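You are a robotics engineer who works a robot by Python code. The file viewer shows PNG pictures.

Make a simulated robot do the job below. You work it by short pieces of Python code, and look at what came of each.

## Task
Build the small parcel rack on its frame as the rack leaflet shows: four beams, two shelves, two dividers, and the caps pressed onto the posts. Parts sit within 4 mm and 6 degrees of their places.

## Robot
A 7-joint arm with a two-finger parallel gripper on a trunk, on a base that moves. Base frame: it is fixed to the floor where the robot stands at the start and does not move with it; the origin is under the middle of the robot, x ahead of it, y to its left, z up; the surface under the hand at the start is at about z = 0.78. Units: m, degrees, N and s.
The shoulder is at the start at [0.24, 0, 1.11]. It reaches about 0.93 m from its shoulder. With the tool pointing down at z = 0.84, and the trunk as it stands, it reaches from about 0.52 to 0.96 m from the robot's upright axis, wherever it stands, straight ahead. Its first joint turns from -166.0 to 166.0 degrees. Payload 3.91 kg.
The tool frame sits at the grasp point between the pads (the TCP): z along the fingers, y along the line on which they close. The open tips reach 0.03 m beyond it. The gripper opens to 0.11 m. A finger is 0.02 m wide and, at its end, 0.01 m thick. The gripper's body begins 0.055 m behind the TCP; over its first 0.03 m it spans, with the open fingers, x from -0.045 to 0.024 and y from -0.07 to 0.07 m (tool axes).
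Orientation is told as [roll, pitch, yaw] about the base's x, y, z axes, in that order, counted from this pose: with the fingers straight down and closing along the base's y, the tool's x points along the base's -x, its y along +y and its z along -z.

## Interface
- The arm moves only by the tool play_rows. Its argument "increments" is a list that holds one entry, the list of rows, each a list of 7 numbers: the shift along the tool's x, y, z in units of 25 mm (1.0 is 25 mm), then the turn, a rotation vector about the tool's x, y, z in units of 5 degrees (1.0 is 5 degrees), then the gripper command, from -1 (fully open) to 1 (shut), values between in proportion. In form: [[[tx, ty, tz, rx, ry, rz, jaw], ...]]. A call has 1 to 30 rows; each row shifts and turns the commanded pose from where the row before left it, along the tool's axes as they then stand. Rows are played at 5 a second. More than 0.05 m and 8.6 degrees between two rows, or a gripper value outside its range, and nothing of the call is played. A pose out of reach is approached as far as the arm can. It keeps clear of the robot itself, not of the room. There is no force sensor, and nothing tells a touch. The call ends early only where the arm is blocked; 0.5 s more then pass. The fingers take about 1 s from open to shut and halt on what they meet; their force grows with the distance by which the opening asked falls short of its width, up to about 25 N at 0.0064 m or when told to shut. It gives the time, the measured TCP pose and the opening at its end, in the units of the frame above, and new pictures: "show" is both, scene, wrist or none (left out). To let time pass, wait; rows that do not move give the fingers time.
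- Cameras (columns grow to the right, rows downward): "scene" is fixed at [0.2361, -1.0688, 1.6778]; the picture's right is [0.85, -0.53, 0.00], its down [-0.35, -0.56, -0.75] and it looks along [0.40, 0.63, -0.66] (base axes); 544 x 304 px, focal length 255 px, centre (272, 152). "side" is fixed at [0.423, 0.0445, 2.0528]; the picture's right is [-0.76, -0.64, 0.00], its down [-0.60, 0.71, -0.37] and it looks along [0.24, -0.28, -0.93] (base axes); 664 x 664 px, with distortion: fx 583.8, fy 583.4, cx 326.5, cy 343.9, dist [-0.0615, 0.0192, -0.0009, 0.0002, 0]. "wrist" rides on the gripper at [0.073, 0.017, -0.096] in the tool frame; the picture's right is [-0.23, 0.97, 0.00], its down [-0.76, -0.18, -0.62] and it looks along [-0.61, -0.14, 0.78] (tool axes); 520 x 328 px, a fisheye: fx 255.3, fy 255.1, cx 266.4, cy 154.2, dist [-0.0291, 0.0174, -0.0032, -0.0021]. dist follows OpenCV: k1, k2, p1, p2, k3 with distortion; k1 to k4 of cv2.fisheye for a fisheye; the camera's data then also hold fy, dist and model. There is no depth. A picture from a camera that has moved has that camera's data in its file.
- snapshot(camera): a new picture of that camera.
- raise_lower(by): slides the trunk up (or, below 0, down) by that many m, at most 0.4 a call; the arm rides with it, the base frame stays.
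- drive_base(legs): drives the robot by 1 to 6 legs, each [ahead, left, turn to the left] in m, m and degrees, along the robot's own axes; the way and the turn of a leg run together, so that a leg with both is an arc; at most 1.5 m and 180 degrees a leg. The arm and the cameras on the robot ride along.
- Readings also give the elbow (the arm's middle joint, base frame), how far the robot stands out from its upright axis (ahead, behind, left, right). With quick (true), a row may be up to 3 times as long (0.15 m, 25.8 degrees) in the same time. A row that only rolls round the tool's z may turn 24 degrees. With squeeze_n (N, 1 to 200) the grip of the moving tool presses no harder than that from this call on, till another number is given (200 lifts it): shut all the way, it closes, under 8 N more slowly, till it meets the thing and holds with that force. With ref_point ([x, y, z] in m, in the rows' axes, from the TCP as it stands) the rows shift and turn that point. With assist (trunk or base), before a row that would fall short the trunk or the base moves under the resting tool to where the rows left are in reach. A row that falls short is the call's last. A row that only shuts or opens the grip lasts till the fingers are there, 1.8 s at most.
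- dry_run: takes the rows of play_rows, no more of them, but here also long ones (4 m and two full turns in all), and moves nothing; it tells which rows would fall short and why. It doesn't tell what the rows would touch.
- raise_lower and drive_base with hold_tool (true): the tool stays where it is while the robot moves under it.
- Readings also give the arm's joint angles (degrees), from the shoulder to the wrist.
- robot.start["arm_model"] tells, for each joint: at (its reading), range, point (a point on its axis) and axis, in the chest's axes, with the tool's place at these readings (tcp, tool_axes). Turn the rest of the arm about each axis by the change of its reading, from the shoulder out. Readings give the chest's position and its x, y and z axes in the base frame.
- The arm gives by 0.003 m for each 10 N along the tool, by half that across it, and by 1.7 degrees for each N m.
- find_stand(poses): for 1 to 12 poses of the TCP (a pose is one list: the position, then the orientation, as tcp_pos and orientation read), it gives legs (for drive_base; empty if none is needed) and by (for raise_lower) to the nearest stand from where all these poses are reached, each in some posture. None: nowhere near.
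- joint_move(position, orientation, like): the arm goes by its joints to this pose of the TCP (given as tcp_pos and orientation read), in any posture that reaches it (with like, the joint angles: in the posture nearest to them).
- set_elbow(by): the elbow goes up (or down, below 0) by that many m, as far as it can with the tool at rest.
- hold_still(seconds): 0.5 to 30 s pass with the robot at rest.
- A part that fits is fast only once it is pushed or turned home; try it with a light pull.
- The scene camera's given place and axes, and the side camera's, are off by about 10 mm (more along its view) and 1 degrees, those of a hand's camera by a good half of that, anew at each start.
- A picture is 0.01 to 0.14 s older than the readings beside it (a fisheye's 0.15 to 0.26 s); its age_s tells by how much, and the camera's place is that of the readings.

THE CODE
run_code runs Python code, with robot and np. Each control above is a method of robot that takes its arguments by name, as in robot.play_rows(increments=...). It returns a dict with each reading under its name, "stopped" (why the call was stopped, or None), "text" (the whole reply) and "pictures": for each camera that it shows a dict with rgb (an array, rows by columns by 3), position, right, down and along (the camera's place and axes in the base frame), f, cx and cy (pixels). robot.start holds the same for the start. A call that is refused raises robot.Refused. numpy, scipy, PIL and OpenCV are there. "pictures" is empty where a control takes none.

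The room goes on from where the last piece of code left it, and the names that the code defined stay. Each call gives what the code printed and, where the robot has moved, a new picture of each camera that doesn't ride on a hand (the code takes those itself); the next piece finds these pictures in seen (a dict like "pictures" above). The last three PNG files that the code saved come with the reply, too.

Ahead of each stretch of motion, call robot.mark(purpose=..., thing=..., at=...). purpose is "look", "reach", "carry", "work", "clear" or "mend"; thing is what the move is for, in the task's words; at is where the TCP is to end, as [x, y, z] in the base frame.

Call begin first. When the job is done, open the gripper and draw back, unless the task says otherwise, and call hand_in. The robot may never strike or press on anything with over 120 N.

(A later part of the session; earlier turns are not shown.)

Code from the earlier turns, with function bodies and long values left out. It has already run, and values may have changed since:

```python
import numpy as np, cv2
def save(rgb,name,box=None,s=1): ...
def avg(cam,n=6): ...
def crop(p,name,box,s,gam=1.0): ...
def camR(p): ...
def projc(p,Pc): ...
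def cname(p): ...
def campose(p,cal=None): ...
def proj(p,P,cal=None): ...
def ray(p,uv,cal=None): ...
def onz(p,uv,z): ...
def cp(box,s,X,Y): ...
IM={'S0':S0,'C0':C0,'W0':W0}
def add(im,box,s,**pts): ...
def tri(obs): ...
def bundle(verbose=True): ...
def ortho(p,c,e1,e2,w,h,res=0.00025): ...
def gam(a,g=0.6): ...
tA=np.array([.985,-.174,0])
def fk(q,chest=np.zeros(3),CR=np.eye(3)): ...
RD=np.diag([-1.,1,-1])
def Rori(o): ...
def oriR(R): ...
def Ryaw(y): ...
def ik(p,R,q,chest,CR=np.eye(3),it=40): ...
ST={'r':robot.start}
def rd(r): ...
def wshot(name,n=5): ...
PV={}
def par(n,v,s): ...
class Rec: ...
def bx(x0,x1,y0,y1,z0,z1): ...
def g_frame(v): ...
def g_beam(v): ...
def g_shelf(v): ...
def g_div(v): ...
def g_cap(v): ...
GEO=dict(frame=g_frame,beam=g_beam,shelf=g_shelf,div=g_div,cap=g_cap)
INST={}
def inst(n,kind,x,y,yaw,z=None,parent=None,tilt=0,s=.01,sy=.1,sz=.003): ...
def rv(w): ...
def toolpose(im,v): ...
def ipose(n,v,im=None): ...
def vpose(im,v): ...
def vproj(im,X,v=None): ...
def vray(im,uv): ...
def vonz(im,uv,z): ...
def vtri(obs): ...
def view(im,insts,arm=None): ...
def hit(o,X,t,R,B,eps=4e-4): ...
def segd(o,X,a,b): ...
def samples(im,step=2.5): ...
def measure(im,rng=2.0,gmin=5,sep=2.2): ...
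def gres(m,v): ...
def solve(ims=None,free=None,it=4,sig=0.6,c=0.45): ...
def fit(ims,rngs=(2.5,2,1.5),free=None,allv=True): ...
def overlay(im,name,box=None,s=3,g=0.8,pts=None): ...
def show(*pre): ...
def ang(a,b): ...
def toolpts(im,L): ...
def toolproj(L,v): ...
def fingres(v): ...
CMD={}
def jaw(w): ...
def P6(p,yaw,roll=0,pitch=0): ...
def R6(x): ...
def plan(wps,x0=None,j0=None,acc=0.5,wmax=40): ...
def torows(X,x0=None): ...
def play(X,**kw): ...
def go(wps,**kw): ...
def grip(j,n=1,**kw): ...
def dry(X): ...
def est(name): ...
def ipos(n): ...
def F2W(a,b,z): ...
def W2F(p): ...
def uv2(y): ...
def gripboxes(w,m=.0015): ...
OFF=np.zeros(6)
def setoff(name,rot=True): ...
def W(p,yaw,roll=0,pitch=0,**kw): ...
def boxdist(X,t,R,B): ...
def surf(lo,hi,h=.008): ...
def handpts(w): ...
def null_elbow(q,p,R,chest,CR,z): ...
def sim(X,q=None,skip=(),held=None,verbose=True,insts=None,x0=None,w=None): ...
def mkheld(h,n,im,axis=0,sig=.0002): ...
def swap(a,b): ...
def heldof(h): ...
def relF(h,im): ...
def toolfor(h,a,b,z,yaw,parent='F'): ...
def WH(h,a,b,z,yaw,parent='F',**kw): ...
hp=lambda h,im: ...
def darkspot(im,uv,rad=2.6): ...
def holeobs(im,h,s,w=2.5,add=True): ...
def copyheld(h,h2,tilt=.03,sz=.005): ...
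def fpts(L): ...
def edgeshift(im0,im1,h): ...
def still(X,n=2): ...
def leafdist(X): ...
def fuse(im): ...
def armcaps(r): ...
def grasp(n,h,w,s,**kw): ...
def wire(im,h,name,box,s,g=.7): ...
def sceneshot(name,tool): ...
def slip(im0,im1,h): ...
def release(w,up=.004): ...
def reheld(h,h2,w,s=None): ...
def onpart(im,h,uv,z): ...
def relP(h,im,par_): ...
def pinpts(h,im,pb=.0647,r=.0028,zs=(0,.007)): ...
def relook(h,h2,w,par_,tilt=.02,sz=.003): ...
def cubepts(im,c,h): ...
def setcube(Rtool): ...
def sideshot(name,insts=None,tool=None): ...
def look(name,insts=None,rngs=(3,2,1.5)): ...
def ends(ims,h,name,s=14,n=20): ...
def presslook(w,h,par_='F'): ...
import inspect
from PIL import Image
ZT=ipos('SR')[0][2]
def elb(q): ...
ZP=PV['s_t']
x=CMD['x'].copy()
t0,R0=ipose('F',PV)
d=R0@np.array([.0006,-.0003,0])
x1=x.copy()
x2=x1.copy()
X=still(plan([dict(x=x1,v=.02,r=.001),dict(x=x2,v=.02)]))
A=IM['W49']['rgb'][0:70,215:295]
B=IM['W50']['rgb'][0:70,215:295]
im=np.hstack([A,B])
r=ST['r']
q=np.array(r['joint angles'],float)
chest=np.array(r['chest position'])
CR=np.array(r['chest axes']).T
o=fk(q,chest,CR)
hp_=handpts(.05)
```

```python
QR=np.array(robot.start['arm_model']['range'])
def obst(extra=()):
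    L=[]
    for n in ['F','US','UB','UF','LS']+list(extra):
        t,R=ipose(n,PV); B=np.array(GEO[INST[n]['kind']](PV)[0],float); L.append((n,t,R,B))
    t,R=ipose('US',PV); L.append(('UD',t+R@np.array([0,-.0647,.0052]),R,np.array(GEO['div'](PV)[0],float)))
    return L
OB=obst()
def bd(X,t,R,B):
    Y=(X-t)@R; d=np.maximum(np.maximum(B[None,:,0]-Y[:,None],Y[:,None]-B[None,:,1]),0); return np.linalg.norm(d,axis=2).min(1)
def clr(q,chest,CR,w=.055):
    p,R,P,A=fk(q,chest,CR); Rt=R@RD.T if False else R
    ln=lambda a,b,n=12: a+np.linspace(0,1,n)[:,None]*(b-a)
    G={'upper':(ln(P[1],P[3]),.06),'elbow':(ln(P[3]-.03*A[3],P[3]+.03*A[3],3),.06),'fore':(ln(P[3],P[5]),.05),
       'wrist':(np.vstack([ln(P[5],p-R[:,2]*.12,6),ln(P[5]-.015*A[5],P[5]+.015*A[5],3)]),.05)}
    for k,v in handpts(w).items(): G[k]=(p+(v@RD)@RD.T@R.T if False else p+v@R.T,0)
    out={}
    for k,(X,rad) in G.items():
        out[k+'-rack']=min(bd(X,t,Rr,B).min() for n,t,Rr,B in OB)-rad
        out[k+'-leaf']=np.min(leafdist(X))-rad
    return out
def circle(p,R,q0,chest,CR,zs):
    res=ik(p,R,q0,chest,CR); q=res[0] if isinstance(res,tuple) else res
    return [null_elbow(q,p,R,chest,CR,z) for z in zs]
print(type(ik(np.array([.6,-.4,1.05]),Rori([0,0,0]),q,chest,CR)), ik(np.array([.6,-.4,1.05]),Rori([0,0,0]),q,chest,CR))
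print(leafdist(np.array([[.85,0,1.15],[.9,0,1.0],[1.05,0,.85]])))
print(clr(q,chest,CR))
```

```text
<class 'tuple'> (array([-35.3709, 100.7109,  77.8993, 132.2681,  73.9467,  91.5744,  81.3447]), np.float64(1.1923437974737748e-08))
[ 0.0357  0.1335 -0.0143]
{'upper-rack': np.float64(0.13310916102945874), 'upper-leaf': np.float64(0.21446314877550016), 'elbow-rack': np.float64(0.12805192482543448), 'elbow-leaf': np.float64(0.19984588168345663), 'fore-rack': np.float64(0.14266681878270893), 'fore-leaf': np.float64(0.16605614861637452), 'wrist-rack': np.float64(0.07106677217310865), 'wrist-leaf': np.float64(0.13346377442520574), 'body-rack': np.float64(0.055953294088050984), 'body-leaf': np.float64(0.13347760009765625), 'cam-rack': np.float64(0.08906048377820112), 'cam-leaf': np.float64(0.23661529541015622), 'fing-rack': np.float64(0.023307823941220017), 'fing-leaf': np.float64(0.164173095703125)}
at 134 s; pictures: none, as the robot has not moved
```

```python
def best(p,ori,q0,zs=(1.10,1.14,1.18,1.22,1.26,1.30,1.34),pr=True):
    R=Rori(ori); q1,e=ik(p,R,q0,chest,CR,it=80)
    if e>1e-3: 
        if pr: print(ori,'no ik',round(e,3))
        return
    for z in zs:
        q2=null_elbow(q1,p,R,chest,CR,z); c=clr(q2,chest,CR); k=min(c,key=c.get); ez=fk(q2,chest,CR)[2][3]
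        if abs(ez[2]-z)>.02: continue
        if pr: print(np.round(ori,0),'ez %.2f'%ez[2],np.round(q2).astype(int),{k:int(v*1000) for k,v in sorted(c.items(),key=lambda kv:kv[1])[:3]})
pc,yc=ipos('c4')
for yaw in (28.8,118.8,-61.2):
    for pit in (-20,-12,0,12,20):
        Rr=Rori([0,pit,yaw]); p=pc+np.array([0,0,.0065])-Rr[:,2]*.027
        q0=np.array([20,95,110,90,80,70,30-(yaw-28)*1.0])
        best(p,[0,pit,yaw],q0,zs=(1.20,1.26))
```

```text
[  0. -20.  29.] ez 1.20 [  7  99 122 107 103  73  33] {'fore-rack': 2, 'fing-rack': 11, 'body-rack': 34}
[  0. -20.  29.] ez 1.26 [ 15 109 133 107  94  60  31] {'fing-rack': 11, 'fore-rack': 19, 'body-rack': 34}
[  0. -12.  29.] ez 1.20 [  3  99 120 107  98  67  40] {'fore-rack': -9, 'fing-rack': 11, 'body-rack': 23}
[  0. -12.  29.] ez 1.26 [ 10 109 132 107  90  55  39] {'fore-rack': 7, 'fing-rack': 11, 'body-rack': 23}
[ 0.  0. 29.] ez 1.20 [ -3  99 119 105  89  60  51] {'fore-rack': -34, 'wrist-rack': 4, 'body-rack': 10}
[ 0.  0. 29.] ez 1.26 [  5 109 131 105  77  47  53] {'fore-rack': -29, 'wrist-rack': 4, 'body-rack': 10}
[ 0. 12. 29.] ez 1.20 [ -6  99 120 101  74  53  66] {'fore-rack': -50, 'wrist-rack': -26, 'body-rack': 0}
[ 0. 12. 29.] ez 1.26 [  2 109 133 101  57  41  74] {'fore-rack': -49, 'wrist-rack': -26, 'body-rack': 0}
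[ 0. 20. 29.] ez 1.20 [ -7  99 123  98  61  50  78] {'fore-rack': -31, 'wrist-rack': -30, 'body-rack': 0}
[ 0. 20. 29.] ez 1.26 [  2 109 137  98  40  40  90] {'fore-rack': -31, 'wrist-rack': -28, 'body-rack': 0}
[  0. -20. 119.] ez 1.20 [ 10  99 125  87  67  74 -25] {'fore-rack': -26, 'fing-rack': 12, 'body-rack': 23}
[  0. -20. 119.] ez 1.25 [ 21 109 143  87  48  62 -17] {'fore-rack': 1, 'fing-rack': 12, 'body-rack': 23}
[  0. -12. 119.] ez 1.20 [  5  99 121  94  75  69 -30] {'fore-rack': -36, 'body-rack': 11, 'fing-rack': 12}
[  0. -12. 119.] ez 1.26 [ 13 109 136  94  60  56 -25] {'fore-rack': -15, 'body-rack': 11, 'fing-rack': 12}
[  0.   0. 119.] ez 1.20 [ -3  99 119 105  89  60 -39] {'fore-rack': -34, 'body-rack': 0, 'wrist-rack': 4}
[  0.   0. 119.] ez 1.26 [  5 109 131 105  77  47 -37] {'fore-rack': -29, 'body-rack': 0, 'wrist-rack': 4}
[  0.  12. 119.] ez 1.20 [ -8  99 120 114 104  51 -49] {'fore-rack': -45, 'wrist-rack': -18, 'body-rack': 0}
[  0.  12. 119.] ez 1.26 [ -1 109 130 114  99  38 -53] {'fore-rack': -18, 'wrist-rack': -17, 'body-rack': 0}
[  0.  20. 119.] ez 1.20 [-11  99 122 119 118  45 -59] {'fore-rack': -39, 'wrist-rack': -35, 'body-rack': 0}
[  0.  20. 119.] ez 1.26 [ -3 109 131 119 117  34 -68] {'wrist-rack': -35, 'fore-rack': -31, 'body-rack': 0}
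[  0. -20. -61.] ez 1.20 [-11  99 122 119 118  45 121] {'fore-rack': -39, 'wrist-rack': -35, 'body-rack': 0}
[  0. -20. -61.] ez 1.26 [ -3 109 131 119 117  34 112] {'wrist-rack': -35, 'fore-rack': -31, 'body-rack': 0}
[  0. -12. -61.] ez 1.20 [ -8  99 120 114 104  51 131] {'fore-rack': -45, 'wrist-rack': -18, 'body-rack': 0}
[  0. -12. -61.] ez 1.26 [ -1 109 130 114  99  38 127] {'fore-rack': -18, 'wrist-rack': -17, 'body-rack': 0}
[  0.   0. -61.] ez 1.20 [ -3  99 119 105  89  60 141] {'fore-rack': -34, 'body-rack': 0, 'cam-rack': 3}
[  0.   0. -61.] ez 1.26 [  5 109 131 105  77  47 143] {'fore-rack': -29, 'body-rack': 0, 'cam-rack': 3}
[  0.  12. -61.] ez 1.20 [  5  99 122  94  75  68 150] {'fore-rack': -35, 'cam-rack': 0, 'fing-rack': 12}
[  0.  12. -61.] ez 1.26 [ 13 109 136  94  60  56 155] {'fore-rack': -15, 'cam-rack': 0, 'fing-rack': 12}
[  0.  20. -61.] ez 1.20 [ 10  99 125  87  67  74 155] {'fore-rack': -26, 'cam-rack': 3, 'fing-rack': 12}
[  0.  20. -61.] ez 1.25 [ 21 109 143  87  48  62 163] {'fore-rack': 1, 'cam-rack': 3, 'fing-rack': 12}
at 134 s; pictures: none, as the robot has not moved
```

```python
def clr(q,chest,CR,w=.055,held=None):
    p,R,P,A=fk(q,chest,CR)
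    ln=lambda a,b,n=12: a+np.linspace(0,1,n)[:,None]*(b-a)
    G={'upper':(ln(P[1],P[3]),.06),'elbow':(np.vstack([ln(P[3]-.025*A[3],P[3]+.025*A[3],3),ln(P[3],P[4],5)]),.058),'fore':(ln(P[4],P[5],16),.047),
       'wrist':(np.vstack([ln(P[5],p-R[:,2]*.12,6),ln(P[5]-.012*A[5],P[5]+.012*A[5],3)]),.048)}
    for k,v in handpts(w).items(): G[k]=(p+v@R.T,0)
    out={}
    for k,(X,rad) in G.items():
        out[k+'-rack']=min(bd(X,t,Rr,B).min() for n,t,Rr,B in OB)-rad
        out[k+'-leaf']=np.min(leafdist(X))-rad
        if k in('cam','body'): out[k+'-table']=X[:,2].min()-ZT
    return out
pc,yc=ipos('c4')
for yaw,pit in [(28.8,-20),(28.8,-25),(28.8,-30),(28.8,-35),(118.8,-30),(118.8,-35)]:
    Rr=Rori([0,pit,yaw]); p=pc+np.array([0,0,.0065])-Rr[:,2]*.027
    best(p,[0,pit,yaw],np.array([20,95,110,90,80,70,30-(yaw-28)*1.0]),zs=(1.16,1.20,1.23,1.26))
```

```text
[  0. -20.  29.] ez 1.16 [  3  92 116 107 108  81  36] {'elbow-rack': -26, 'fore-rack': -24, 'fing-rack': 11}
[  0. -20.  29.] ez 1.20 [  7  99 122 107 103  73  33] {'elbow-rack': 2, 'fore-rack': 4, 'fing-rack': 11}
[  0. -20.  29.] ez 1.23 [ 10 104 127 107  99  67  32] {'fing-rack': 11, 'fore-rack': 12, 'elbow-rack': 23}
[  0. -20.  29.] ez 1.26 [ 15 109 133 107  94  60  31] {'fing-rack': 11, 'fore-rack': 23, 'body-rack': 34}
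[  0. -25.  29.] ez 1.16 [  6  93 117 107 111  84  32] {'elbow-rack': -29, 'fore-rack': -19, 'fing-rack': 11}
[  0. -25.  29.] ez 1.20 [ 10 100 124 107 105  76  30] {'elbow-rack': 2, 'fore-rack': 11, 'fing-rack': 11}
[  0. -25.  29.] ez 1.23 [ 14 104 129 107 101  71  29] {'fing-rack': 11, 'fore-rack': 22, 'elbow-rack': 26}
[  0. -25.  29.] ez 1.26 [ 18 109 135 107  97  64  27] {'fing-rack': 11, 'fore-rack': 28, 'body-rack': 41}
[  0. -30.  29.] ez 1.16 [  9  93 119 107 112  87  30] {'elbow-rack': -25, 'fore-rack': -14, 'fing-rack': 11}
[  0. -30.  29.] ez 1.20 [ 13 100 125 107 107  80  27] {'elbow-rack': 9, 'fing-rack': 11, 'fore-rack': 15}
[  0. -30.  29.] ez 1.23 [ 17 104 131 107 103  74  25] {'fing-rack': 11, 'fore-rack': 21, 'elbow-rack': 33}
[  0. -30.  29.] ez 1.26 [ 22 109 137 107  98  67  24] {'fing-rack': 11, 'fore-rack': 29, 'body-rack': 46}
[  0. -35.  29.] ez 1.16 [ 12  93 121 106 114  90  27] {'elbow-rack': -18, 'fore-rack': -2, 'fing-rack': 12}
[  0. -35.  29.] ez 1.20 [ 17 100 128 106 107  83  24] {'fing-rack': 12, 'fore-rack': 13, 'elbow-rack': 19}
[  0. -35.  29.] ez 1.23 [ 21 105 133 106 103  76  22] {'fing-rack': 12, 'fore-rack': 22, 'cam-table': 40}
[  0. -35.  29.] ez 1.26 [ 26 109 140 106  98  70  21] {'fing-rack': 12, 'fore-rack': 33, 'cam-table': 40}
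[  0. -30. 119.] ez 1.16 [ 14  92 121  76  67  88 -22] {'fore-rack': -30, 'elbow-rack': -13, 'fing-rack': 12}
[  0. -30. 119.] ez 1.20 [ 19 100 134  76  54  80 -17] {'fore-rack': -6, 'fing-rack': 12, 'elbow-rack': 25}
[  0. -30. 119.] ez 1.23 [ 26 105 146  76  42  74 -12] {'fing-rack': 12, 'fore-rack': 14, 'body-rack': 38}
[  0. -35. 119.] ez 1.16 [ 18  93 126  70  61  91 -18] {'fore-rack': -24, 'elbow-rack': -4, 'fing-rack': 12}
[  0. -35. 119.] ez 1.20 [ 25 100 141  70  46  83 -12] {'fore-rack': 5, 'fing-rack': 12, 'elbow-rack': 26}
at 134 s; pictures: none, as the robot has not moved
```

```python
for n in ['c3','c2','c1']:
    pc,yc=ipos(n); print('---',n,pc,yc)
    y0=(yc+45)%90-45
    for yaw in (y0,y0+90):
        for pit in (-15,0,15):
            if yaw==y0 and pit>0: continue
            Rr=Rori([0,pit,yaw]); p=pc+np.array([0,0,.0065])-Rr[:,2]*.027
            best(p,[0,pit,yaw],np.array([-40,90,100,70,80,80,140-yaw]),zs=(1.12,1.18))
```

```text
--- c3 [ 0.8786 -0.2006  0.7796] -174.90786439911255
[  0. -15.   5.] ez 1.12 [-49  85 108  97 111  65 120] {'fore-rack': -28, 'wrist-rack': -8, 'cam-rack': 0}
[  0. -15.   5.] ez 1.18 [-45  95 118  97 103  54 116] {'fore-rack': -28, 'wrist-rack': -9, 'cam-rack': 0}
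[0. 0. 5.] ez 1.12 [-43  85 106  83  93  74 133] {'cam-rack': 1, 'fore-rack': 9, 'wrist-rack': 49}
[0. 0. 5.] ez 1.18 [-39  95 118  83  80  63 134] {'cam-rack': 1, 'fore-rack': 8, 'fore-leaf': 41}
[  0. -15.  95.] ez 1.12 [-36  85 107  81 101  84  36] {'fore-rack': -20, 'elbow-rack': 39, 'body-rack': 44}
[  0. -15.  95.] ez 1.18 [-31  96 121  81  88  73  35] {'fore-rack': -12, 'fore-leaf': 34, 'body-rack': 44}
[ 0.  0. 95.] ez 1.12 [-43  85 106  83  93  74  43] {'fore-rack': 9, 'body-rack': 40, 'wrist-rack': 49}
[ 0.  0. 95.] ez 1.18 [-39  95 118  83  80  63  44] {'fore-rack': 8, 'body-rack': 40, 'fore-leaf': 41}
[ 0. 15. 95.] ez 1.12 [-49  85 107  83  81  63  54] {'body-rack': 40, 'fore-rack': 44, 'wrist-rack': 48}
[ 0. 15. 95.] ez 1.18 [-44  96 120  83  65  52  58] {'body-rack': 40, 'fore-rack': 44, 'fing-rack': 48}
--- c2 [ 0.9497 -0.0604  0.7796] -163.77766716380106
[  0. -15.  16.] ez 1.12 [-50  85 107  75 101  61 134] {'body-leaf': 43, 'fing-leaf': 48, 'wrist-leaf': 60}
[  0. -15.  16.] ez 1.18 [-46  96 123  75  87  50 133] {'body-leaf': 43, 'fing-leaf': 48, 'fore-leaf': 53}
[ 0.  0. 16.] ez 1.12 [-41  85 107  55  85  73 149] {'body-leaf': 23, 'wrist-leaf': 25, 'fore-leaf': 27}
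[ 0.  0. 16.] ez 1.18 [-34  97 133  55  56  60 154] {'fore-leaf': 21, 'body-leaf': 23, 'wrist-leaf': 25}
[  0. -15. 106.] ez 1.12 [-34  86 111  52  93  80  53] {'body-leaf': -6, 'wrist-leaf': -2, 'fore-leaf': 0}
[  0. -15. 106.] ez 1.18 [-26  97 140  52  63  66  56] {'body-leaf': -6, 'wrist-leaf': -2, 'fore-leaf': 0}
[  0.   0. 106.] ez 1.12 [-41  85 107  55  85  73  59] {'body-leaf': 9, 'wrist-leaf': 25, 'fore-leaf': 27}
[  0.   0. 106.] ez 1.18 [-34  97 133  55  56  60  64] {'body-leaf': 9, 'fore-leaf': 21, 'wrist-leaf': 26}
[  0.  15. 106.] ez 1.12 [-45  85 109  54  68  66  70] {'body-leaf': 18, 'fing-leaf': 32, 'cam-leaf': 41}
[  0.  15. 106.] ez 1.18 [-38  97 136  54  36  55  80] {'body-leaf': 18, 'fing-leaf': 32, 'fore-leaf': 38}
--- c1 [0.9044 0.1321 0.7796] -151.77642558210422
[  0. -15.  28.] ez 1.12 [-63  85 108  66  96  59 145] {'body-table': 79, 'wrist-leaf': 88, 'cam-table': 88}
[  0. -15.  28.] ez 1.18 [-57  96 127  66  76  47 146] {'body-table': 79, 'cam-table': 88, 'wrist-leaf': 88}
[ 0.  0. 28.] ez 1.12 [-50  85 112  40  76  73 162] {'fore-leaf': 68, 'wrist-leaf': 71, 'body-table': 88}
[ 0.  0. 28.] ez 1.16 [-42  95 146  40  39  62 169] {'fore-leaf': 58, 'wrist-leaf': 71, 'body-table': 88}
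[  0. -15. 118.] ez 1.12 [-44  86 115  39  87  77  64] {'fore-leaf': 62, 'cam-leaf': 63, 'wrist-leaf': 64}
[  0.   0. 118.] ez 1.12 [-50  85 112  40  76  73  72] {'fore-leaf': 68, 'wrist-leaf': 71, 'cam-leaf': 87}
[  0.   0. 118.] ez 1.16 [-42  95 146  40  39  62  79] {'fore-leaf': 58, 'wrist-leaf': 71, 'cam-leaf': 87}
[  0.  15. 118.] ez 1.12 [-52  86 118  36  54  69  85] {'body-table': 78, 'wrist-leaf': 81, 'fore-leaf': 87}
at 134 s; pictures: none, as the robot has not moved
```

```python
def simq(X,q0=None,x0=None,w=None,pr=True,top=4):
    Q=sim(X,q=q0,x0=x0,verbose=False)
    best_={}
    for i,qq in enumerate(Q):
        ww=w if w else .055
        for k,v in clr(qq[:7],chest,CR,ww).items():
            if v<best_.get(k,(9,))[0]: best_[k]=(v,i)
    if pr: print('n',len(Q),'q end',np.round(Q[-1][:7]).astype(int),'elbow z %.3f'%fk(Q[-1][:7],chest,CR)[2][3][2],[(k,int(v*1000),i) for k,(v,i) in sorted(best_.items(),key=lambda kv:kv[1][0])[:top+2]])
    return Q
OFF[:]=[0,0,-.0015,0,0,0]
XA,x=release(.04,.002)
pc,yc=ipos('c4'); yc=float(yc); PIT=-28
Rr=Rori([0,PIT,yc]); pg=pc+np.array([0,0,.008])-Rr[:,2]*.0265
print(pg, 'lowest tip corner',(pg+Rr[:,2]*.03)[2]-.0067*np.sin(np.radians(28))-ZT)
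up=np.r_[x[:2],ZT+.35]
for hz in (.10,.07):
    hov=pg+np.array([-.01,-.01,hz])
    XB=plan([W(up,x[5],v=.2,r=.02),W(np.r_[.605,-.54,ZT+.345],10,pitch=-12,v=.22,r=.05,j=jaw(.055)),W(np.r_[hov[:2]+[-.0,-.02],ZT+.24],yc,pitch=PIT,v=.22,r=.05),W(hov,yc,pitch=PIT,v=.2)],x0=x,j0=jaw(.04))
    X=still(np.vstack([XA,XB]))
    Q=simq(X[2:],x0=x); print(Q.shape)
    XD=plan([W(pg,yc,pitch=PIT,v=.1)],x0=X[-1,:6],j0=X[-1,6])
    for ez in (1.26,1.28,1.30):
        q2=null_elbow(Q[-1][:7],hov,Rr,chest,CR,ez); print(ez,np.round(q2))
        simq(XD,q0=q2,x0=X[-1,:6])
```

```text
[ 0.6411 -0.5491  0.811 ] lowest tip corner 0.0017892479626762103
Traceback (most recent call last):
  File "code101", line 20, in <module>
    Q=simq(X[2:],x0=x); print(Q.shape)
  File "code101", line 6, in simq
    for k,v in clr(qq[:7],chest,CR,ww).items():
                   ~~^^^^
IndexError: invalid index to scalar variable.
at 134 s; pictures: none, as the robot has not moved
```

```python
import io, contextlib
def simq(X,q0=None,x0=None,w=.055,pr=True,top=6):
    qq=np.array(ST['r']['joint angles'],float) if q0 is None else q0; xp=CMD['x'] if x0 is None else x0
    best_={}; Q=[]
    for i,row in enumerate(X):
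        with contextlib.redirect_stdout(io.StringIO()):
            qq=np.array(sim(row[None],q=qq,x0=xp,verbose=False,insts=['c1']))[:7]
        xp=row[:6]; Q.append(qq)
        for k,v in clr(qq,chest,CR,w).items():
            if v<best_.get(k,(9,))[0]: best_[k]=(v,i)
    if pr: print('n',len(Q),'q end',np.round(Q[-1]).astype(int),'elbow z %.3f'%fk(Q[-1],chest,CR)[2][3][2],[(k,int(v*1000),i) for k,(v,i) in sorted(best_.items(),key=lambda kv:kv[1][0])[:top]])
    return np.array(Q)
for hz in (.10,.07):
    hov=pg+np.array([-.01,-.01,hz])
    XB=plan([W(up,x[5],v=.2,r=.02),W(np.r_[.605,-.54,ZT+.345],10,pitch=-12,v=.22,r=.05,j=jaw(.055)),W(np.r_[hov[:2]+[-.0,-.02],ZT+.24],yc,pitch=PIT,v=.22,r=.05),W(hov,yc,pitch=PIT,v=.2)],x0=x,j0=jaw(.04))
    X=still(np.vstack([XA,XB]))
    Q=simq(X[4:],x0=X[3,:6])
    XD=plan([W(pg,yc,pitch=PIT,v=.1)],x0=X[-1,:6],j0=X[-1,6])
    for ez in (1.26,1.28,1.30):
        q2=null_elbow(Q[-1],hov,Rr,chest,CR,ez); print(ez,np.round(q2))
        simq(XD,q0=q2,x0=X[-1,:6])
```

```text
n 13 q end [  6 101 108 112 102  92  33] elbow z 1.219 [('fing-rack', 19, 0), ('body-rack', 41, 10), ('elbow-rack', 44, 10), ('fore-rack', 53, 10), ('wrist-rack', 80, 10), ('upper-rack', 101, 10)]
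1.26 [  9. 108. 114. 112.  97.  85.  32.]
n 7 q end [ 11  99 124 107 107  79  28] elbow z 1.197 [('elbow-rack', 1, 6), ('fing-rack', 11, 6), ('fore-rack', 12, 6), ('body-rack', 38, 1), ('cam-table', 59, 6), ('wrist-rack', 65, 4)]
1.28 [ 10. 109. 115. 112.  96.  84.  31.]
n 7 q end [ 12 100 125 107 106  78  28] elbow z 1.203 [('elbow-rack', 7, 6), ('fing-rack', 11, 6), ('fore-rack', 16, 6), ('body-rack', 38, 1), ('cam-table', 59, 6), ('wrist-rack', 65, 4)]
1.3 [ 10. 109. 115. 112.  96.  84.  31.]
n 7 q end [ 12 100 125 107 106  78  28] elbow z 1.203 [('elbow-rack', 7, 6), ('fing-rack', 11, 6), ('fore-rack', 16, 6), ('body-rack', 38, 1), ('cam-table', 59, 6), ('wrist-rack', 65, 4)]
n 14 q end [  7  99 111 111 105  91  32] elbow z 1.202 [('fing-rack', 19, 0), ('elbow-rack', 23, 11), ('fore-rack', 32, 11), ('body-rack', 42, 11), ('wrist-rack', 75, 11), ('upper-rack', 86, 11)]
1.26 [ 12. 109. 120. 111.  97.  80.  30.]
n 5 q end [ 13 102 127 107 104  76  27] elbow z 1.214 [('fing-rack', 11, 4), ('elbow-rack', 17, 4), ('fore-rack', 18, 4), ('body-rack', 43, 0), ('cam-table', 59, 4), ('wrist-rack', 66, 3)]
1.28 [ 13. 109. 121. 111.  96.  79.  29.]
n 5 q end [ 14 103 128 107 104  75  27] elbow z 1.219 [('fing-rack', 11, 4), ('fore-rack', 19, 4), ('elbow-rack', 21, 4), ('body-rack', 43, 0), ('cam-table', 59, 4), ('wrist-rack', 66, 3)]
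1.3 [ 13. 109. 121. 111.  96.  79.  29.]
n 5 q end [ 14 103 128 107 104  75  27] elbow z 1.219 [('fing-rack', 11, 4), ('fore-rack', 19, 4), ('elbow-rack', 21, 4), ('body-rack', 43, 0), ('cam-table', 59, 4), ('wrist-rack', 66, 3)]
at 134 s; pictures: none, as the robot has not moved
```

```python
res=[]
for dx,dy in [(-.12,-.04),(-.12,-.10),(-.06,-.06),(-.06,-.12),(0,-.08),(0,-.14),(.05,-.1),(-.16,-.02)]:
    S=pg+np.array([dx,dy,.035])
    XB=plan([W(up,x[5],v=.2,r=.02),W(np.r_[.6*S[0]+.4*x[0],-.54,ZT+.345],10,pitch=-12,v=.22,r=.05,j=jaw(.055)),W(np.r_[S[:2],ZT+.24],yc,pitch=PIT,v=.22,r=.05),W(S,yc,pitch=PIT,v=.2)],x0=x,j0=jaw(.04))
    print(dx,dy); Q=simq(XB[3:],x0=XB[2,:6],top=3)
    q2=null_elbow(Q[-1],S,Rr,chest,CR,1.28)
    XD=plan([W(pg+[0,0,.03],yc,pitch=PIT,v=.15,r=.01),W(pg,yc,pitch=PIT,v=.1)],x0=XB[-1,:6],j0=XB[-1,6])
    simq(XD,q0=q2,x0=XB[-1,:6],top=3)
```

```text
-0.12 -0.04
n 12 q end [ 21  96 115 112 103  92  16] elbow z 1.181 [('elbow-rack', 23, 11), ('fore-rack', 25, 11), ('fing-rack', 36, 0)]
n 7 q end [ 18 107 133 107 100  69  26] elbow z 1.245 [('fing-rack', 11, 6), ('fore-rack', 25, 6), ('body-rack', 46, 6)]
-0.12 -0.1
n 12 q end [ 28  94 114 100 100  92  21] elbow z 1.174 [('elbow-rack', 19, 11), ('upper-rack', 38, 11), ('fing-rack', 42, 0)]
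n 8 q end [ 18 107 133 107  99  69  26] elbow z 1.245 [('fing-rack', 11, 7), ('fore-rack', 25, 7), ('body-rack', 46, 7)]
-0.06 -0.06
n 12 q end [ 19  95 114 104 104  90  26] elbow z 1.177 [('elbow-rack', 22, 11), ('fore-rack', 31, 11), ('fing-rack', 35, 0)]
n 6 q end [ 18 107 133 107  99  69  26] elbow z 1.246 [('fing-rack', 11, 5), ('fore-rack', 25, 5), ('body-rack', 46, 5)]
-0.06 -0.12
n 12 q end [ 27  93 113  92 102  90  31] elbow z 1.169 [('elbow-rack', 11, 11), ('upper-rack', 31, 11), ('fing-rack', 42, 0)]
n 8 q end [ 19 108 134 107  99  69  26] elbow z 1.247 [('fing-rack', 11, 7), ('fore-rack', 26, 7), ('body-rack', 46, 7)]
0 -0.08
n 12 q end [ 18  94 114  95 105  88  36] elbow z 1.172 [('elbow-rack', 17, 11), ('fore-rack', 26, 11), ('fing-rack', 33, 0)]
n 6 q end [ 19 108 134 107  99  68  26] elbow z 1.247 [('fing-rack', 11, 5), ('fore-rack', 26, 5), ('body-rack', 46, 5)]
0 -0.14
n 12 q end [ 26  92 113  81 103  88  41] elbow z 1.161 [('elbow-rack', 3, 11), ('upper-rack', 23, 11), ('fore-rack', 40, 11)]
n 8 q end [ 18 108 133 107  99  69  26] elbow z 1.246 [('fing-rack', 11, 7), ('fore-rack', 25, 7), ('body-rack', 46, 7)]
0.05 -0.1
n 12 q end [ 19  93 113  84 106  87  44] elbow z 1.164 [('elbow-rack', 9, 11), ('fore-rack', 15, 11), ('upper-rack', 26, 11)]
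n 7 q end [ 18 108 133 107  99  69  26] elbow z 1.246 [('fing-rack', 11, 6), ('fore-rack', 25, 6), ('body-rack', 46, 6)]
-0.16 -0.02
n 12 q end [ 23  96 115 118 101  93   9] elbow z 1.183 [('elbow-rack', 22, 11), ('fore-rack', 26, 11), ('fing-rack', 37, 0)]
n 8 q end [ 18 107 133 107 100  69  26] elbow z 1.244 [('fing-rack', 11, 7), ('fore-rack', 25, 7), ('elbow-rack', 45, 7)]
at 134 s; pictures: none, as the robot has not moved
```

```python
inst('UD','div',-.0005,-.065,0,z=.0053,parent='US',tilt=.003,s=.001,sy=.01,sz=.001); swap('HB','UD')
hov=pg+np.array([-.006,-.006,.10])
XB=plan([W(up,x[5],v=.2,r=.02),W(np.r_[.605,-.54,ZT+.345],10,pitch=-12,v=.22,r=.05,j=jaw(.05)),W(np.r_[hov[:2]+[-.0,-.02],ZT+.24],yc,pitch=PIT,v=.22,r=.05),W(hov,yc,pitch=PIT,v=.2)],x0=x,j0=jaw(.04))
X=still(np.vstack([XA,XB])); print(X.round(3))
rows=np.array(torows(X)); print(np.linalg.norm(rows[:,:3],axis=1).max()*.025,np.linalg.norm(rows[:,3:6],axis=1).max()*5)
dry(X)
```

```text
[[  0.638  -0.38    1.08   -0.145   0.03  -15.169   1.   ]
 [  0.638  -0.38    1.08   -0.145   0.03  -15.169   0.273]
 [  0.638  -0.38    1.089  -0.119   0.025 -15.169   0.273]
 [  0.638  -0.38    1.116  -0.043  -0.016 -15.116   0.272]
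 [  0.631  -0.412   1.13    0.     -2.431 -10.07    0.236]
 [  0.623  -0.453   1.129   0.     -5.5    -3.633   0.189]
 [  0.614  -0.494   1.127   0.     -8.578   2.813   0.143]
 [  0.611  -0.529   1.117   0.    -12.312   9.384   0.107]
 [  0.614  -0.55    1.094   0.    -16.777  15.554   0.092]
 [  0.623  -0.561   1.063   0.    -21.681  21.383   0.091]
 [  0.631  -0.569   1.025   0.    -25.988  26.448   0.091]
 [  0.635  -0.568   0.986   0.    -27.869  28.659   0.091]
 [  0.635  -0.562   0.948   0.    -28.     28.814   0.091]
 [  0.635  -0.557   0.921   0.    -28.     28.814   0.091]
 [  0.635  -0.555   0.913   0.    -28.     28.814   0.091]
 [  0.635  -0.555   0.913   0.    -28.     28.814   0.091]
 [  0.635  -0.555   0.913   0.    -28.     28.814   0.091]]
0.041901576720889455 7.6167960192096364
dry: every row is in reach
at 134 s; pictures: scene, side
```

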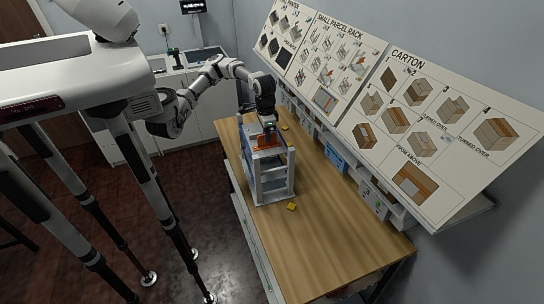

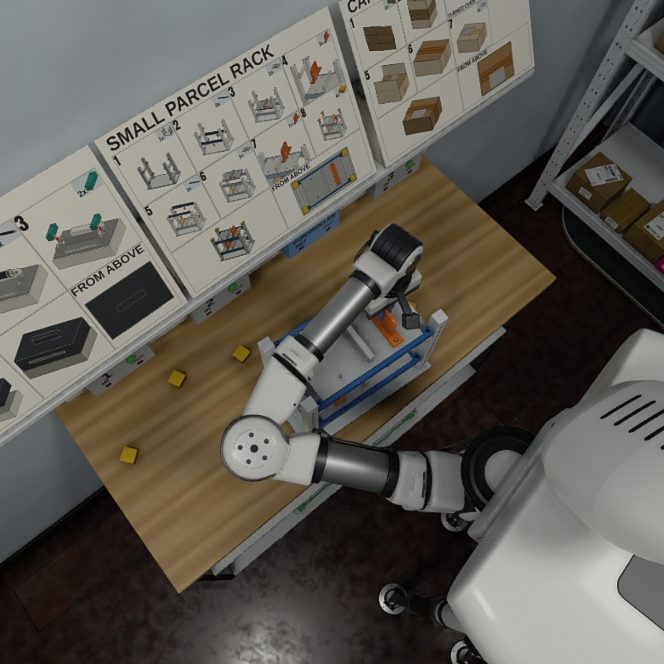

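```python
robot.mark(purpose='clear',thing='upper divider',at=[float(v) for v in up])
r=play(X[:2])
robot.mark(purpose='reach',thing='cap',at=[float(v) for v in pg])
r=play(X[2:])
look('W51'); sideshot('S37',tool='W51'); fit(['W51','S37'],(2.5,2,1.5)); est('W51'); show('UD.','US.','c4.','F.'); print(PV['c_w'],PV['c_h'])
overlay('W51','a.png'); overlay('S37','b.png',(260,200,520,460),5)
r=ST['r']; q=np.array(r['joint angles'],float); chest=np.array(r['chest position']); CR=np.array(r['chest axes']).T
print({k:int(v*1000) for k,v in sorted(clr(q,chest,CR,.05).items(),key=lambda kv:kv[1])[:5]})
```

```text
t 135.2 tcp [0.6359, -0.3802, 1.0766] ori [-0.2, -0.1, -15.1] w 0.04 | q [-38.4, 99.4, 73.8, 127.2, 72.7, 96.7, 103.6] elbow [0.6103, -0.023, 1.2257] chest [0.2125, -0.2123, 1.1609] stopped: None
  rows 2 read-cmd mm [-1.8 -0.7 -3. ] deg [-0.09 -0.11  0.07]
t 138.3 tcp [0.6356, -0.5576, 0.9104] ori [0.1, -28.1, 28.6] w 0.0504 | q [5.9, 102.4, 109.5, 112.0, 101.3, 90.9, 33.0] elbow [0.6616, -0.2846, 1.2244] chest [0.2125, -0.2123, 1.1609] stopped: None
  rows 15 read-cmd mm [ 0.5 -2.5 -2.1] deg [ 0.13 -0.05 -0.17]
fit (644, np.float64(0.2939703566216754))
fit (50974, np.float64(0.13454795364328592))
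W51 tool [ 0.6354 -0.5563  0.911 ] [ -0.   -28.11  28.63]  minus cmd [ 0.3 -1.2 -1.5] [ 0.05 -0.1  -0.19]
UD.x=-0.50(0.00) UD.y=-65.00(0.00) UD.yaw=0.00(0.00) UD.z=5.30(0.00) UD.rx=0.00(0.00) UD.ry=0.00(0.00)
US.x=-0.20(0.15) US.y=0.74(0.06) US.yaw=-0.01(0.05) US.z=229.09(0.16) US.rx=0.04(0.05) US.ry=0.08(0.11)
c4.x=652.07(0.16) c4.y=-543.09(0.15) c4.yaw=28.68(0.36)
F.x=655.89(0.13) F.y=-318.98(0.12) F.yaw=-14.93(0.02)
0.015539748157465852 0.013534494485166285
{'body-rack': 36, 'fing-rack': 39, 'elbow-rack': 49, 'fore-rack': 54, 'wrist-rack': 77}
at 138 s; pictures: scene, side, a.png, b.png
```

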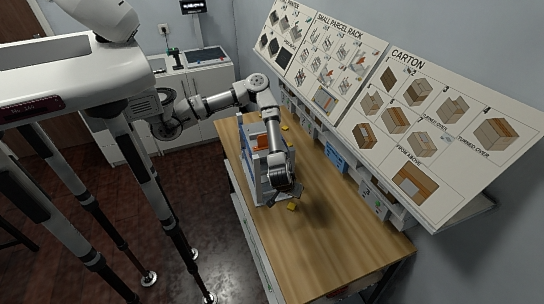

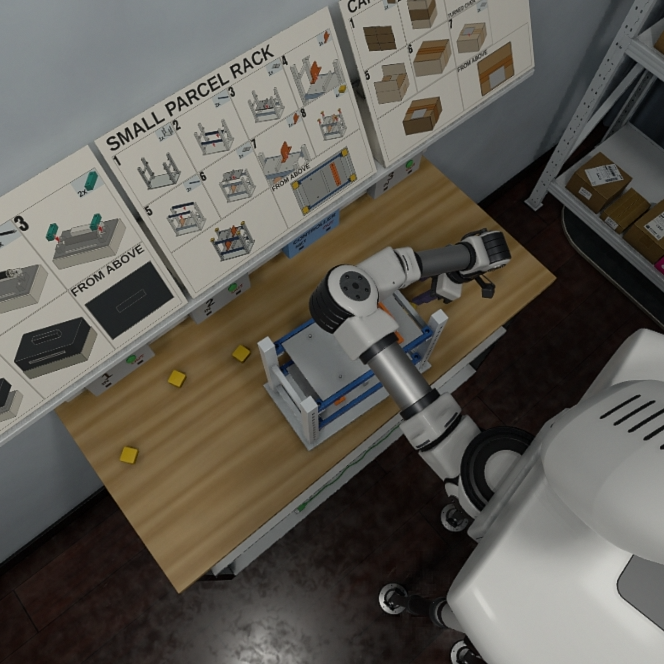

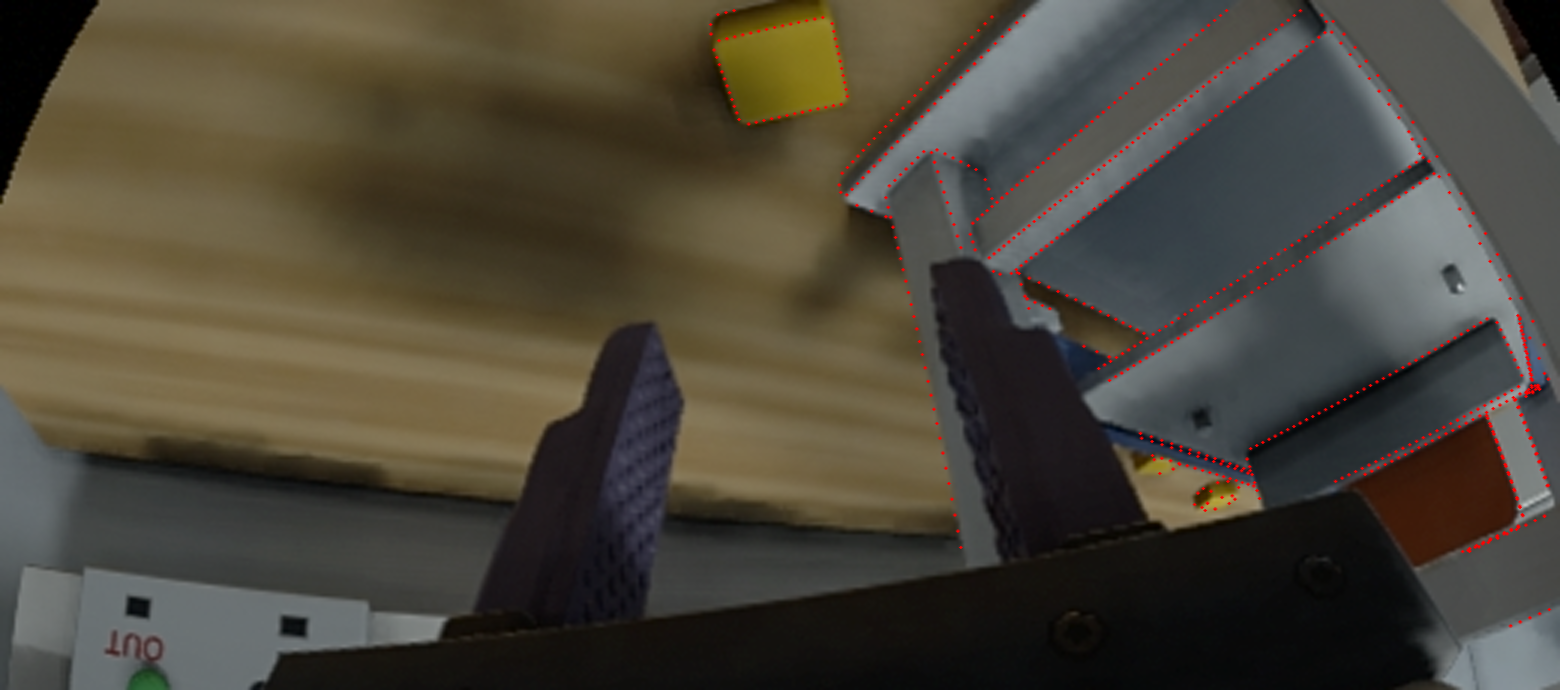

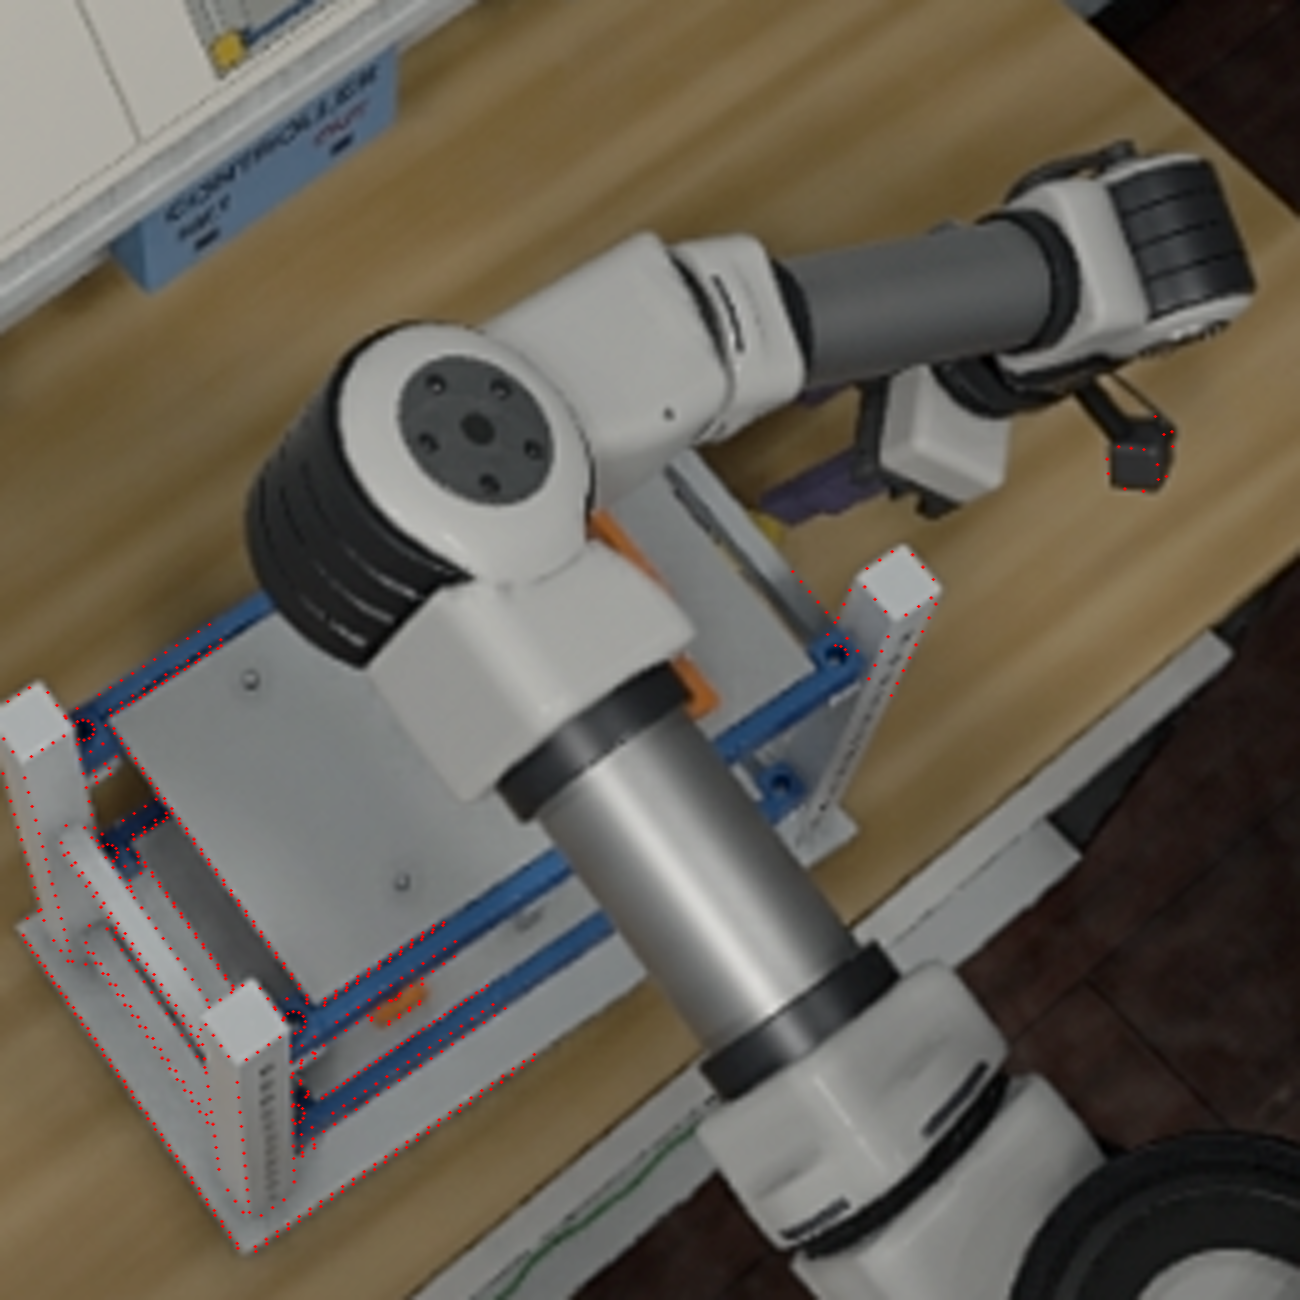

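```python
r=robot.set_elbow(by=.08); rd(r); ST['r']=r
q=np.array(r['joint angles'],float); chest=np.array(r['chest position']); CR=np.array(r['chest axes']).T
pc,yc=ipos('c4'); yc=float(yc); Rr=Rori([0,PIT,yc]); pg=pc+np.array([0,0,.0085])-Rr[:,2]*.0265
OFF[:]=[.0003,-.001,-.0015,0,-.1,-.15]
XD=still(plan([W(pg-OFF[:3]*0+[0,0,.04],yc,pitch=PIT,v=.1)])); print(XD[-1],pg)
simq(XD,w=.05)
XE=plan([W(pg,yc,pitch=PIT,v=.1)]); simq(XE,w=.05); print(XE[-1])
```

```text
t 139.3 tcp [0.6351, -0.5568, 0.9111] ori [0.0, -28.1, 28.6] w 0.0504 | q [12.1, 114.8, 120.6, 112.0, 92.2, 77.3, 31.3] elbow [0.6307, -0.3141, 1.2922] chest [0.2121, -0.2124, 1.1606] stopped: None
[  0.6409  -0.5481   0.8531   0.     -27.9     28.831    0.0909] [ 0.6412 -0.5491  0.8116]
n 6 q end [ 11 105 122 110 101  79  29] elbow z 1.237 [('fing-rack', 29, 3), ('fore-rack', 30, 3), ('body-rack', 34, 1), ('elbow-rack', 41, 3), ('wrist-rack', 61, 3), ('cam-table', 100, 3)]
n 6 q end [ 13 101 126 107 105  77  28] elbow z 1.210 [('elbow-rack', 13, 5), ('fing-rack', 13, 5), ('fore-rack', 17, 5), ('body-rack', 35, 1), ('cam-table', 60, 5), ('wrist-rack', 64, 3)]
[  0.6409  -0.5481   0.8131   0.     -27.9     28.831    0.0909]
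at 139 s; pictures: scene, side
```

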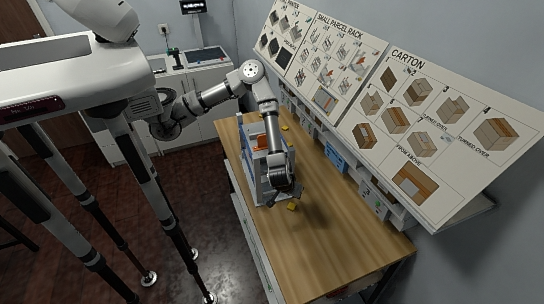

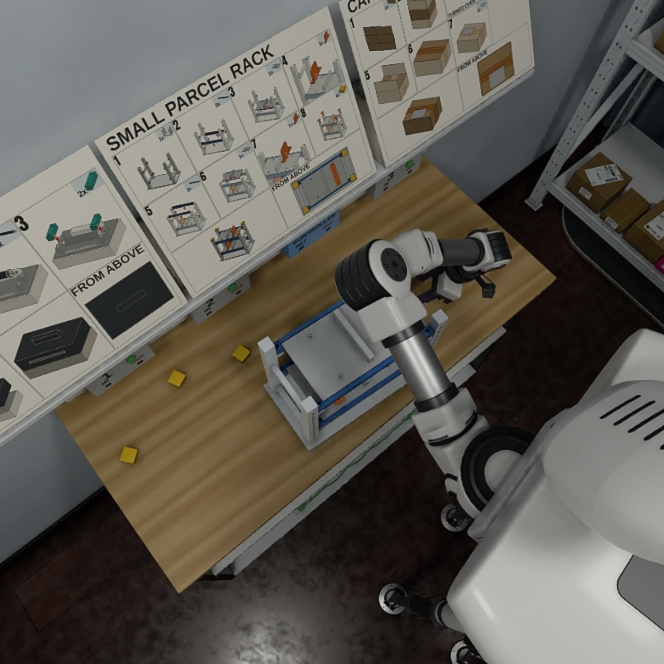

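```python
XD=still(plan([W(pg+[0,0,.03],yc,pitch=PIT,v=.1)]))
r=play(XD)
look('W52'); est('W52'); overlay('W52','a.png')
q=np.array(r['joint angles'],float); chest=np.array(r['chest position']); CR=np.array(r['chest axes']).T
print({k:int(v*1000) for k,v in sorted(clr(q,chest,CR,.05).items(),key=lambda kv:kv[1])[:5]})
XE=plan([W(pg,yc,pitch=PIT,v=.06)]); simq(XE,w=.05); print(pg)
```

```text
t 140.7 tcp [0.6412, -0.5491, 0.8421] ori [0.1, -28.1, 28.5] w 0.0504 | q [10.9, 103.7, 122.3, 109.5, 102.6, 79.3, 29.2] elbow [0.6536, -0.3106, 1.2274] chest [0.2139, -0.2123, 1.1588] stopped: None
  rows 7 read-cmd mm [ 0.3 -1.  -1. ] deg [ 0.17 -0.13 -0.28]
fit (386, np.float64(0.35758993062512834))
W52 tool [ 0.6415 -0.5484  0.8416] [  0.06 -28.05  28.56]  minus cmd [ 0.7 -0.3 -1.4] [ 0.12 -0.11 -0.25]
{'fore-rack': 26, 'fing-rack': 28, 'elbow-rack': 29, 'body-rack': 42, 'wrist-rack': 60}
n 4 q end [ 12 101 125 108 105  78  28] elbow z 1.205 [('elbow-rack', 8, 3), ('fing-rack', 13, 3), ('fore-rack', 17, 3), ('body-rack', 45, 0), ('cam-table', 60, 3), ('wrist-rack', 62, 0)]
[ 0.6412 -0.5491  0.8116]
at 141 s; pictures: scene, side, a.png
```

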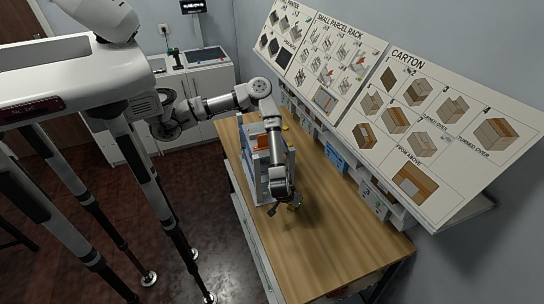

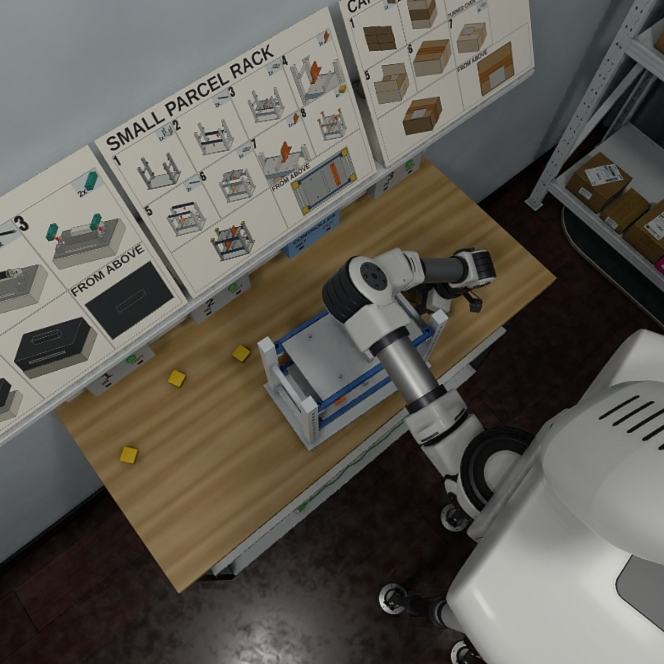

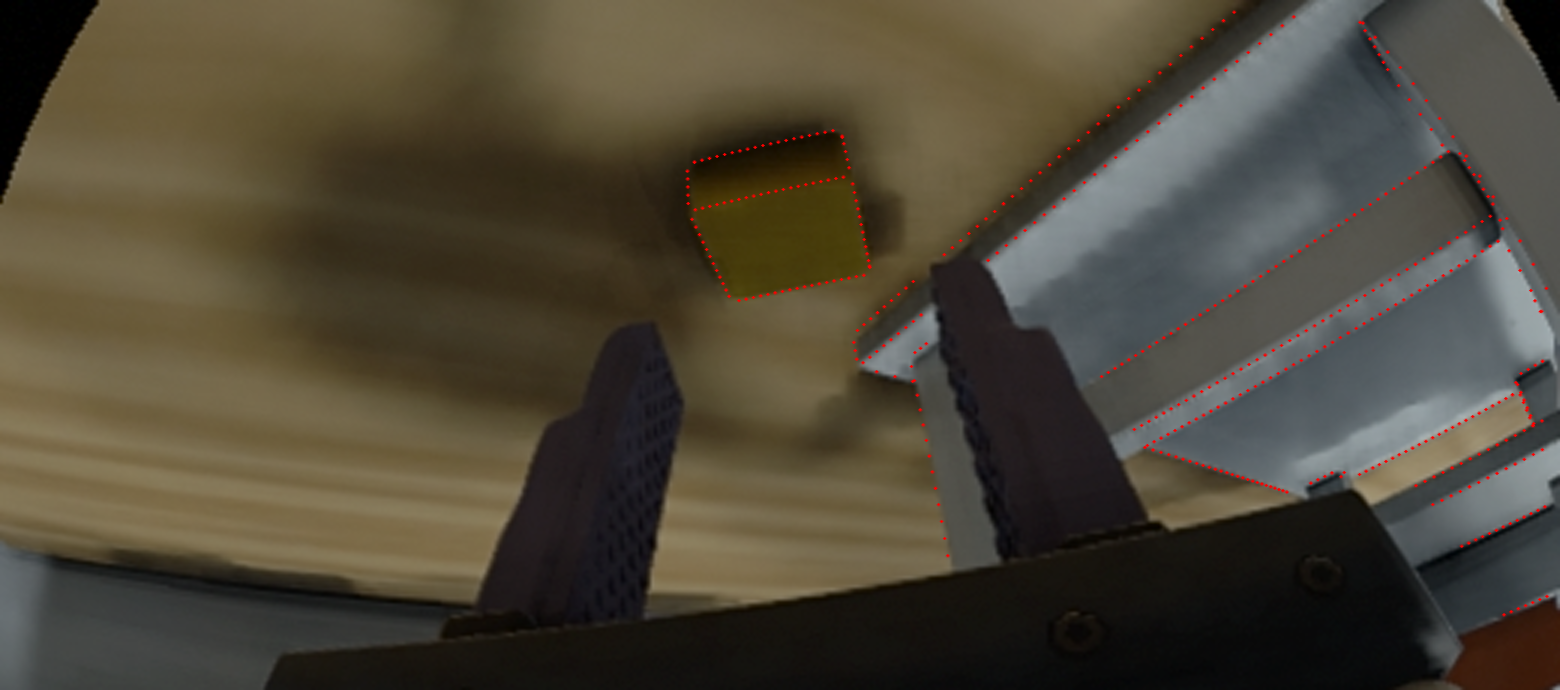

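```python
r=robot.set_elbow(by=.04); rd(r); ST['r']=r
q=np.array(r['joint angles'],float); chest=np.array(r['chest position']); CR=np.array(r['chest axes']).T
x=CMD['x'].copy(); x[:3]+=[-.0003,-.0005,-.030]
XE=still(plan([dict(x=x,v=.06)])); Q=simq(XE,w=.05)
cm=min(v for k,v in clr(Q[-1],chest,CR,.05).items() if k.split('-')[0] in('elbow','fore'))
print(cm)
if cm>.018:
    r=play(XE)
    look('W53'); est('W53'); overlay('W53','a.png')
    q=np.array(r['joint angles'],float); chest=np.array(r['chest position']); CR=np.array(r['chest axes']).T
    print({k:int(v*1000) for k,v in sorted(clr(q,chest,CR,.05).items(),key=lambda kv:kv[1])[:5]}); print(pg)
```

```text
t 141.7 tcp [0.6417, -0.5487, 0.8421] ori [0.1, -28.1, 28.5] w 0.0504 | q [15.8, 110.2, 129.5, 109.5, 97.4, 71.3, 27.7] elbow [0.6401, -0.3378, 1.2622] chest [0.2125, -0.2126, 1.1584] stopped: None
n 6 q end [ 17 107 132 107 100  70  26] elbow z 1.240 [('fing-rack', 13, 3), ('fore-rack', 24, 3), ('elbow-rack', 41, 3), ('body-rack', 45, 0), ('cam-table', 60, 3), ('wrist-rack', 62, 0)]
0.024248120716829677
t 142.9 tcp [0.6402, -0.5485, 0.8112] ori [0.1, -28.1, 28.5] w 0.0504 | q [13.3, 102.2, 126.5, 107.8, 104.2, 76.1, 27.3] elbow [0.6529, -0.3271, 1.2149] chest [0.2123, -0.2127, 1.1587] stopped: None
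  rows 6 read-cmd mm [-0.4  0.1 -1.9] deg [ 0.17 -0.13 -0.28]
fit (255, np.float64(0.4794838253095603))
W53 tool [ 0.6399 -0.5474  0.8125] [  0.09 -27.97  28.56]  minus cmd [-0.6  1.2 -0.6] [ 0.1  -0.02 -0.23]
{'fing-rack': 12, 'fore-rack': 16, 'elbow-rack': 17, 'body-rack': 46, 'cam-table': 59}
[ 0.6412 -0.5491  0.8116]
at 143 s; pictures: scene, side, a.png
```

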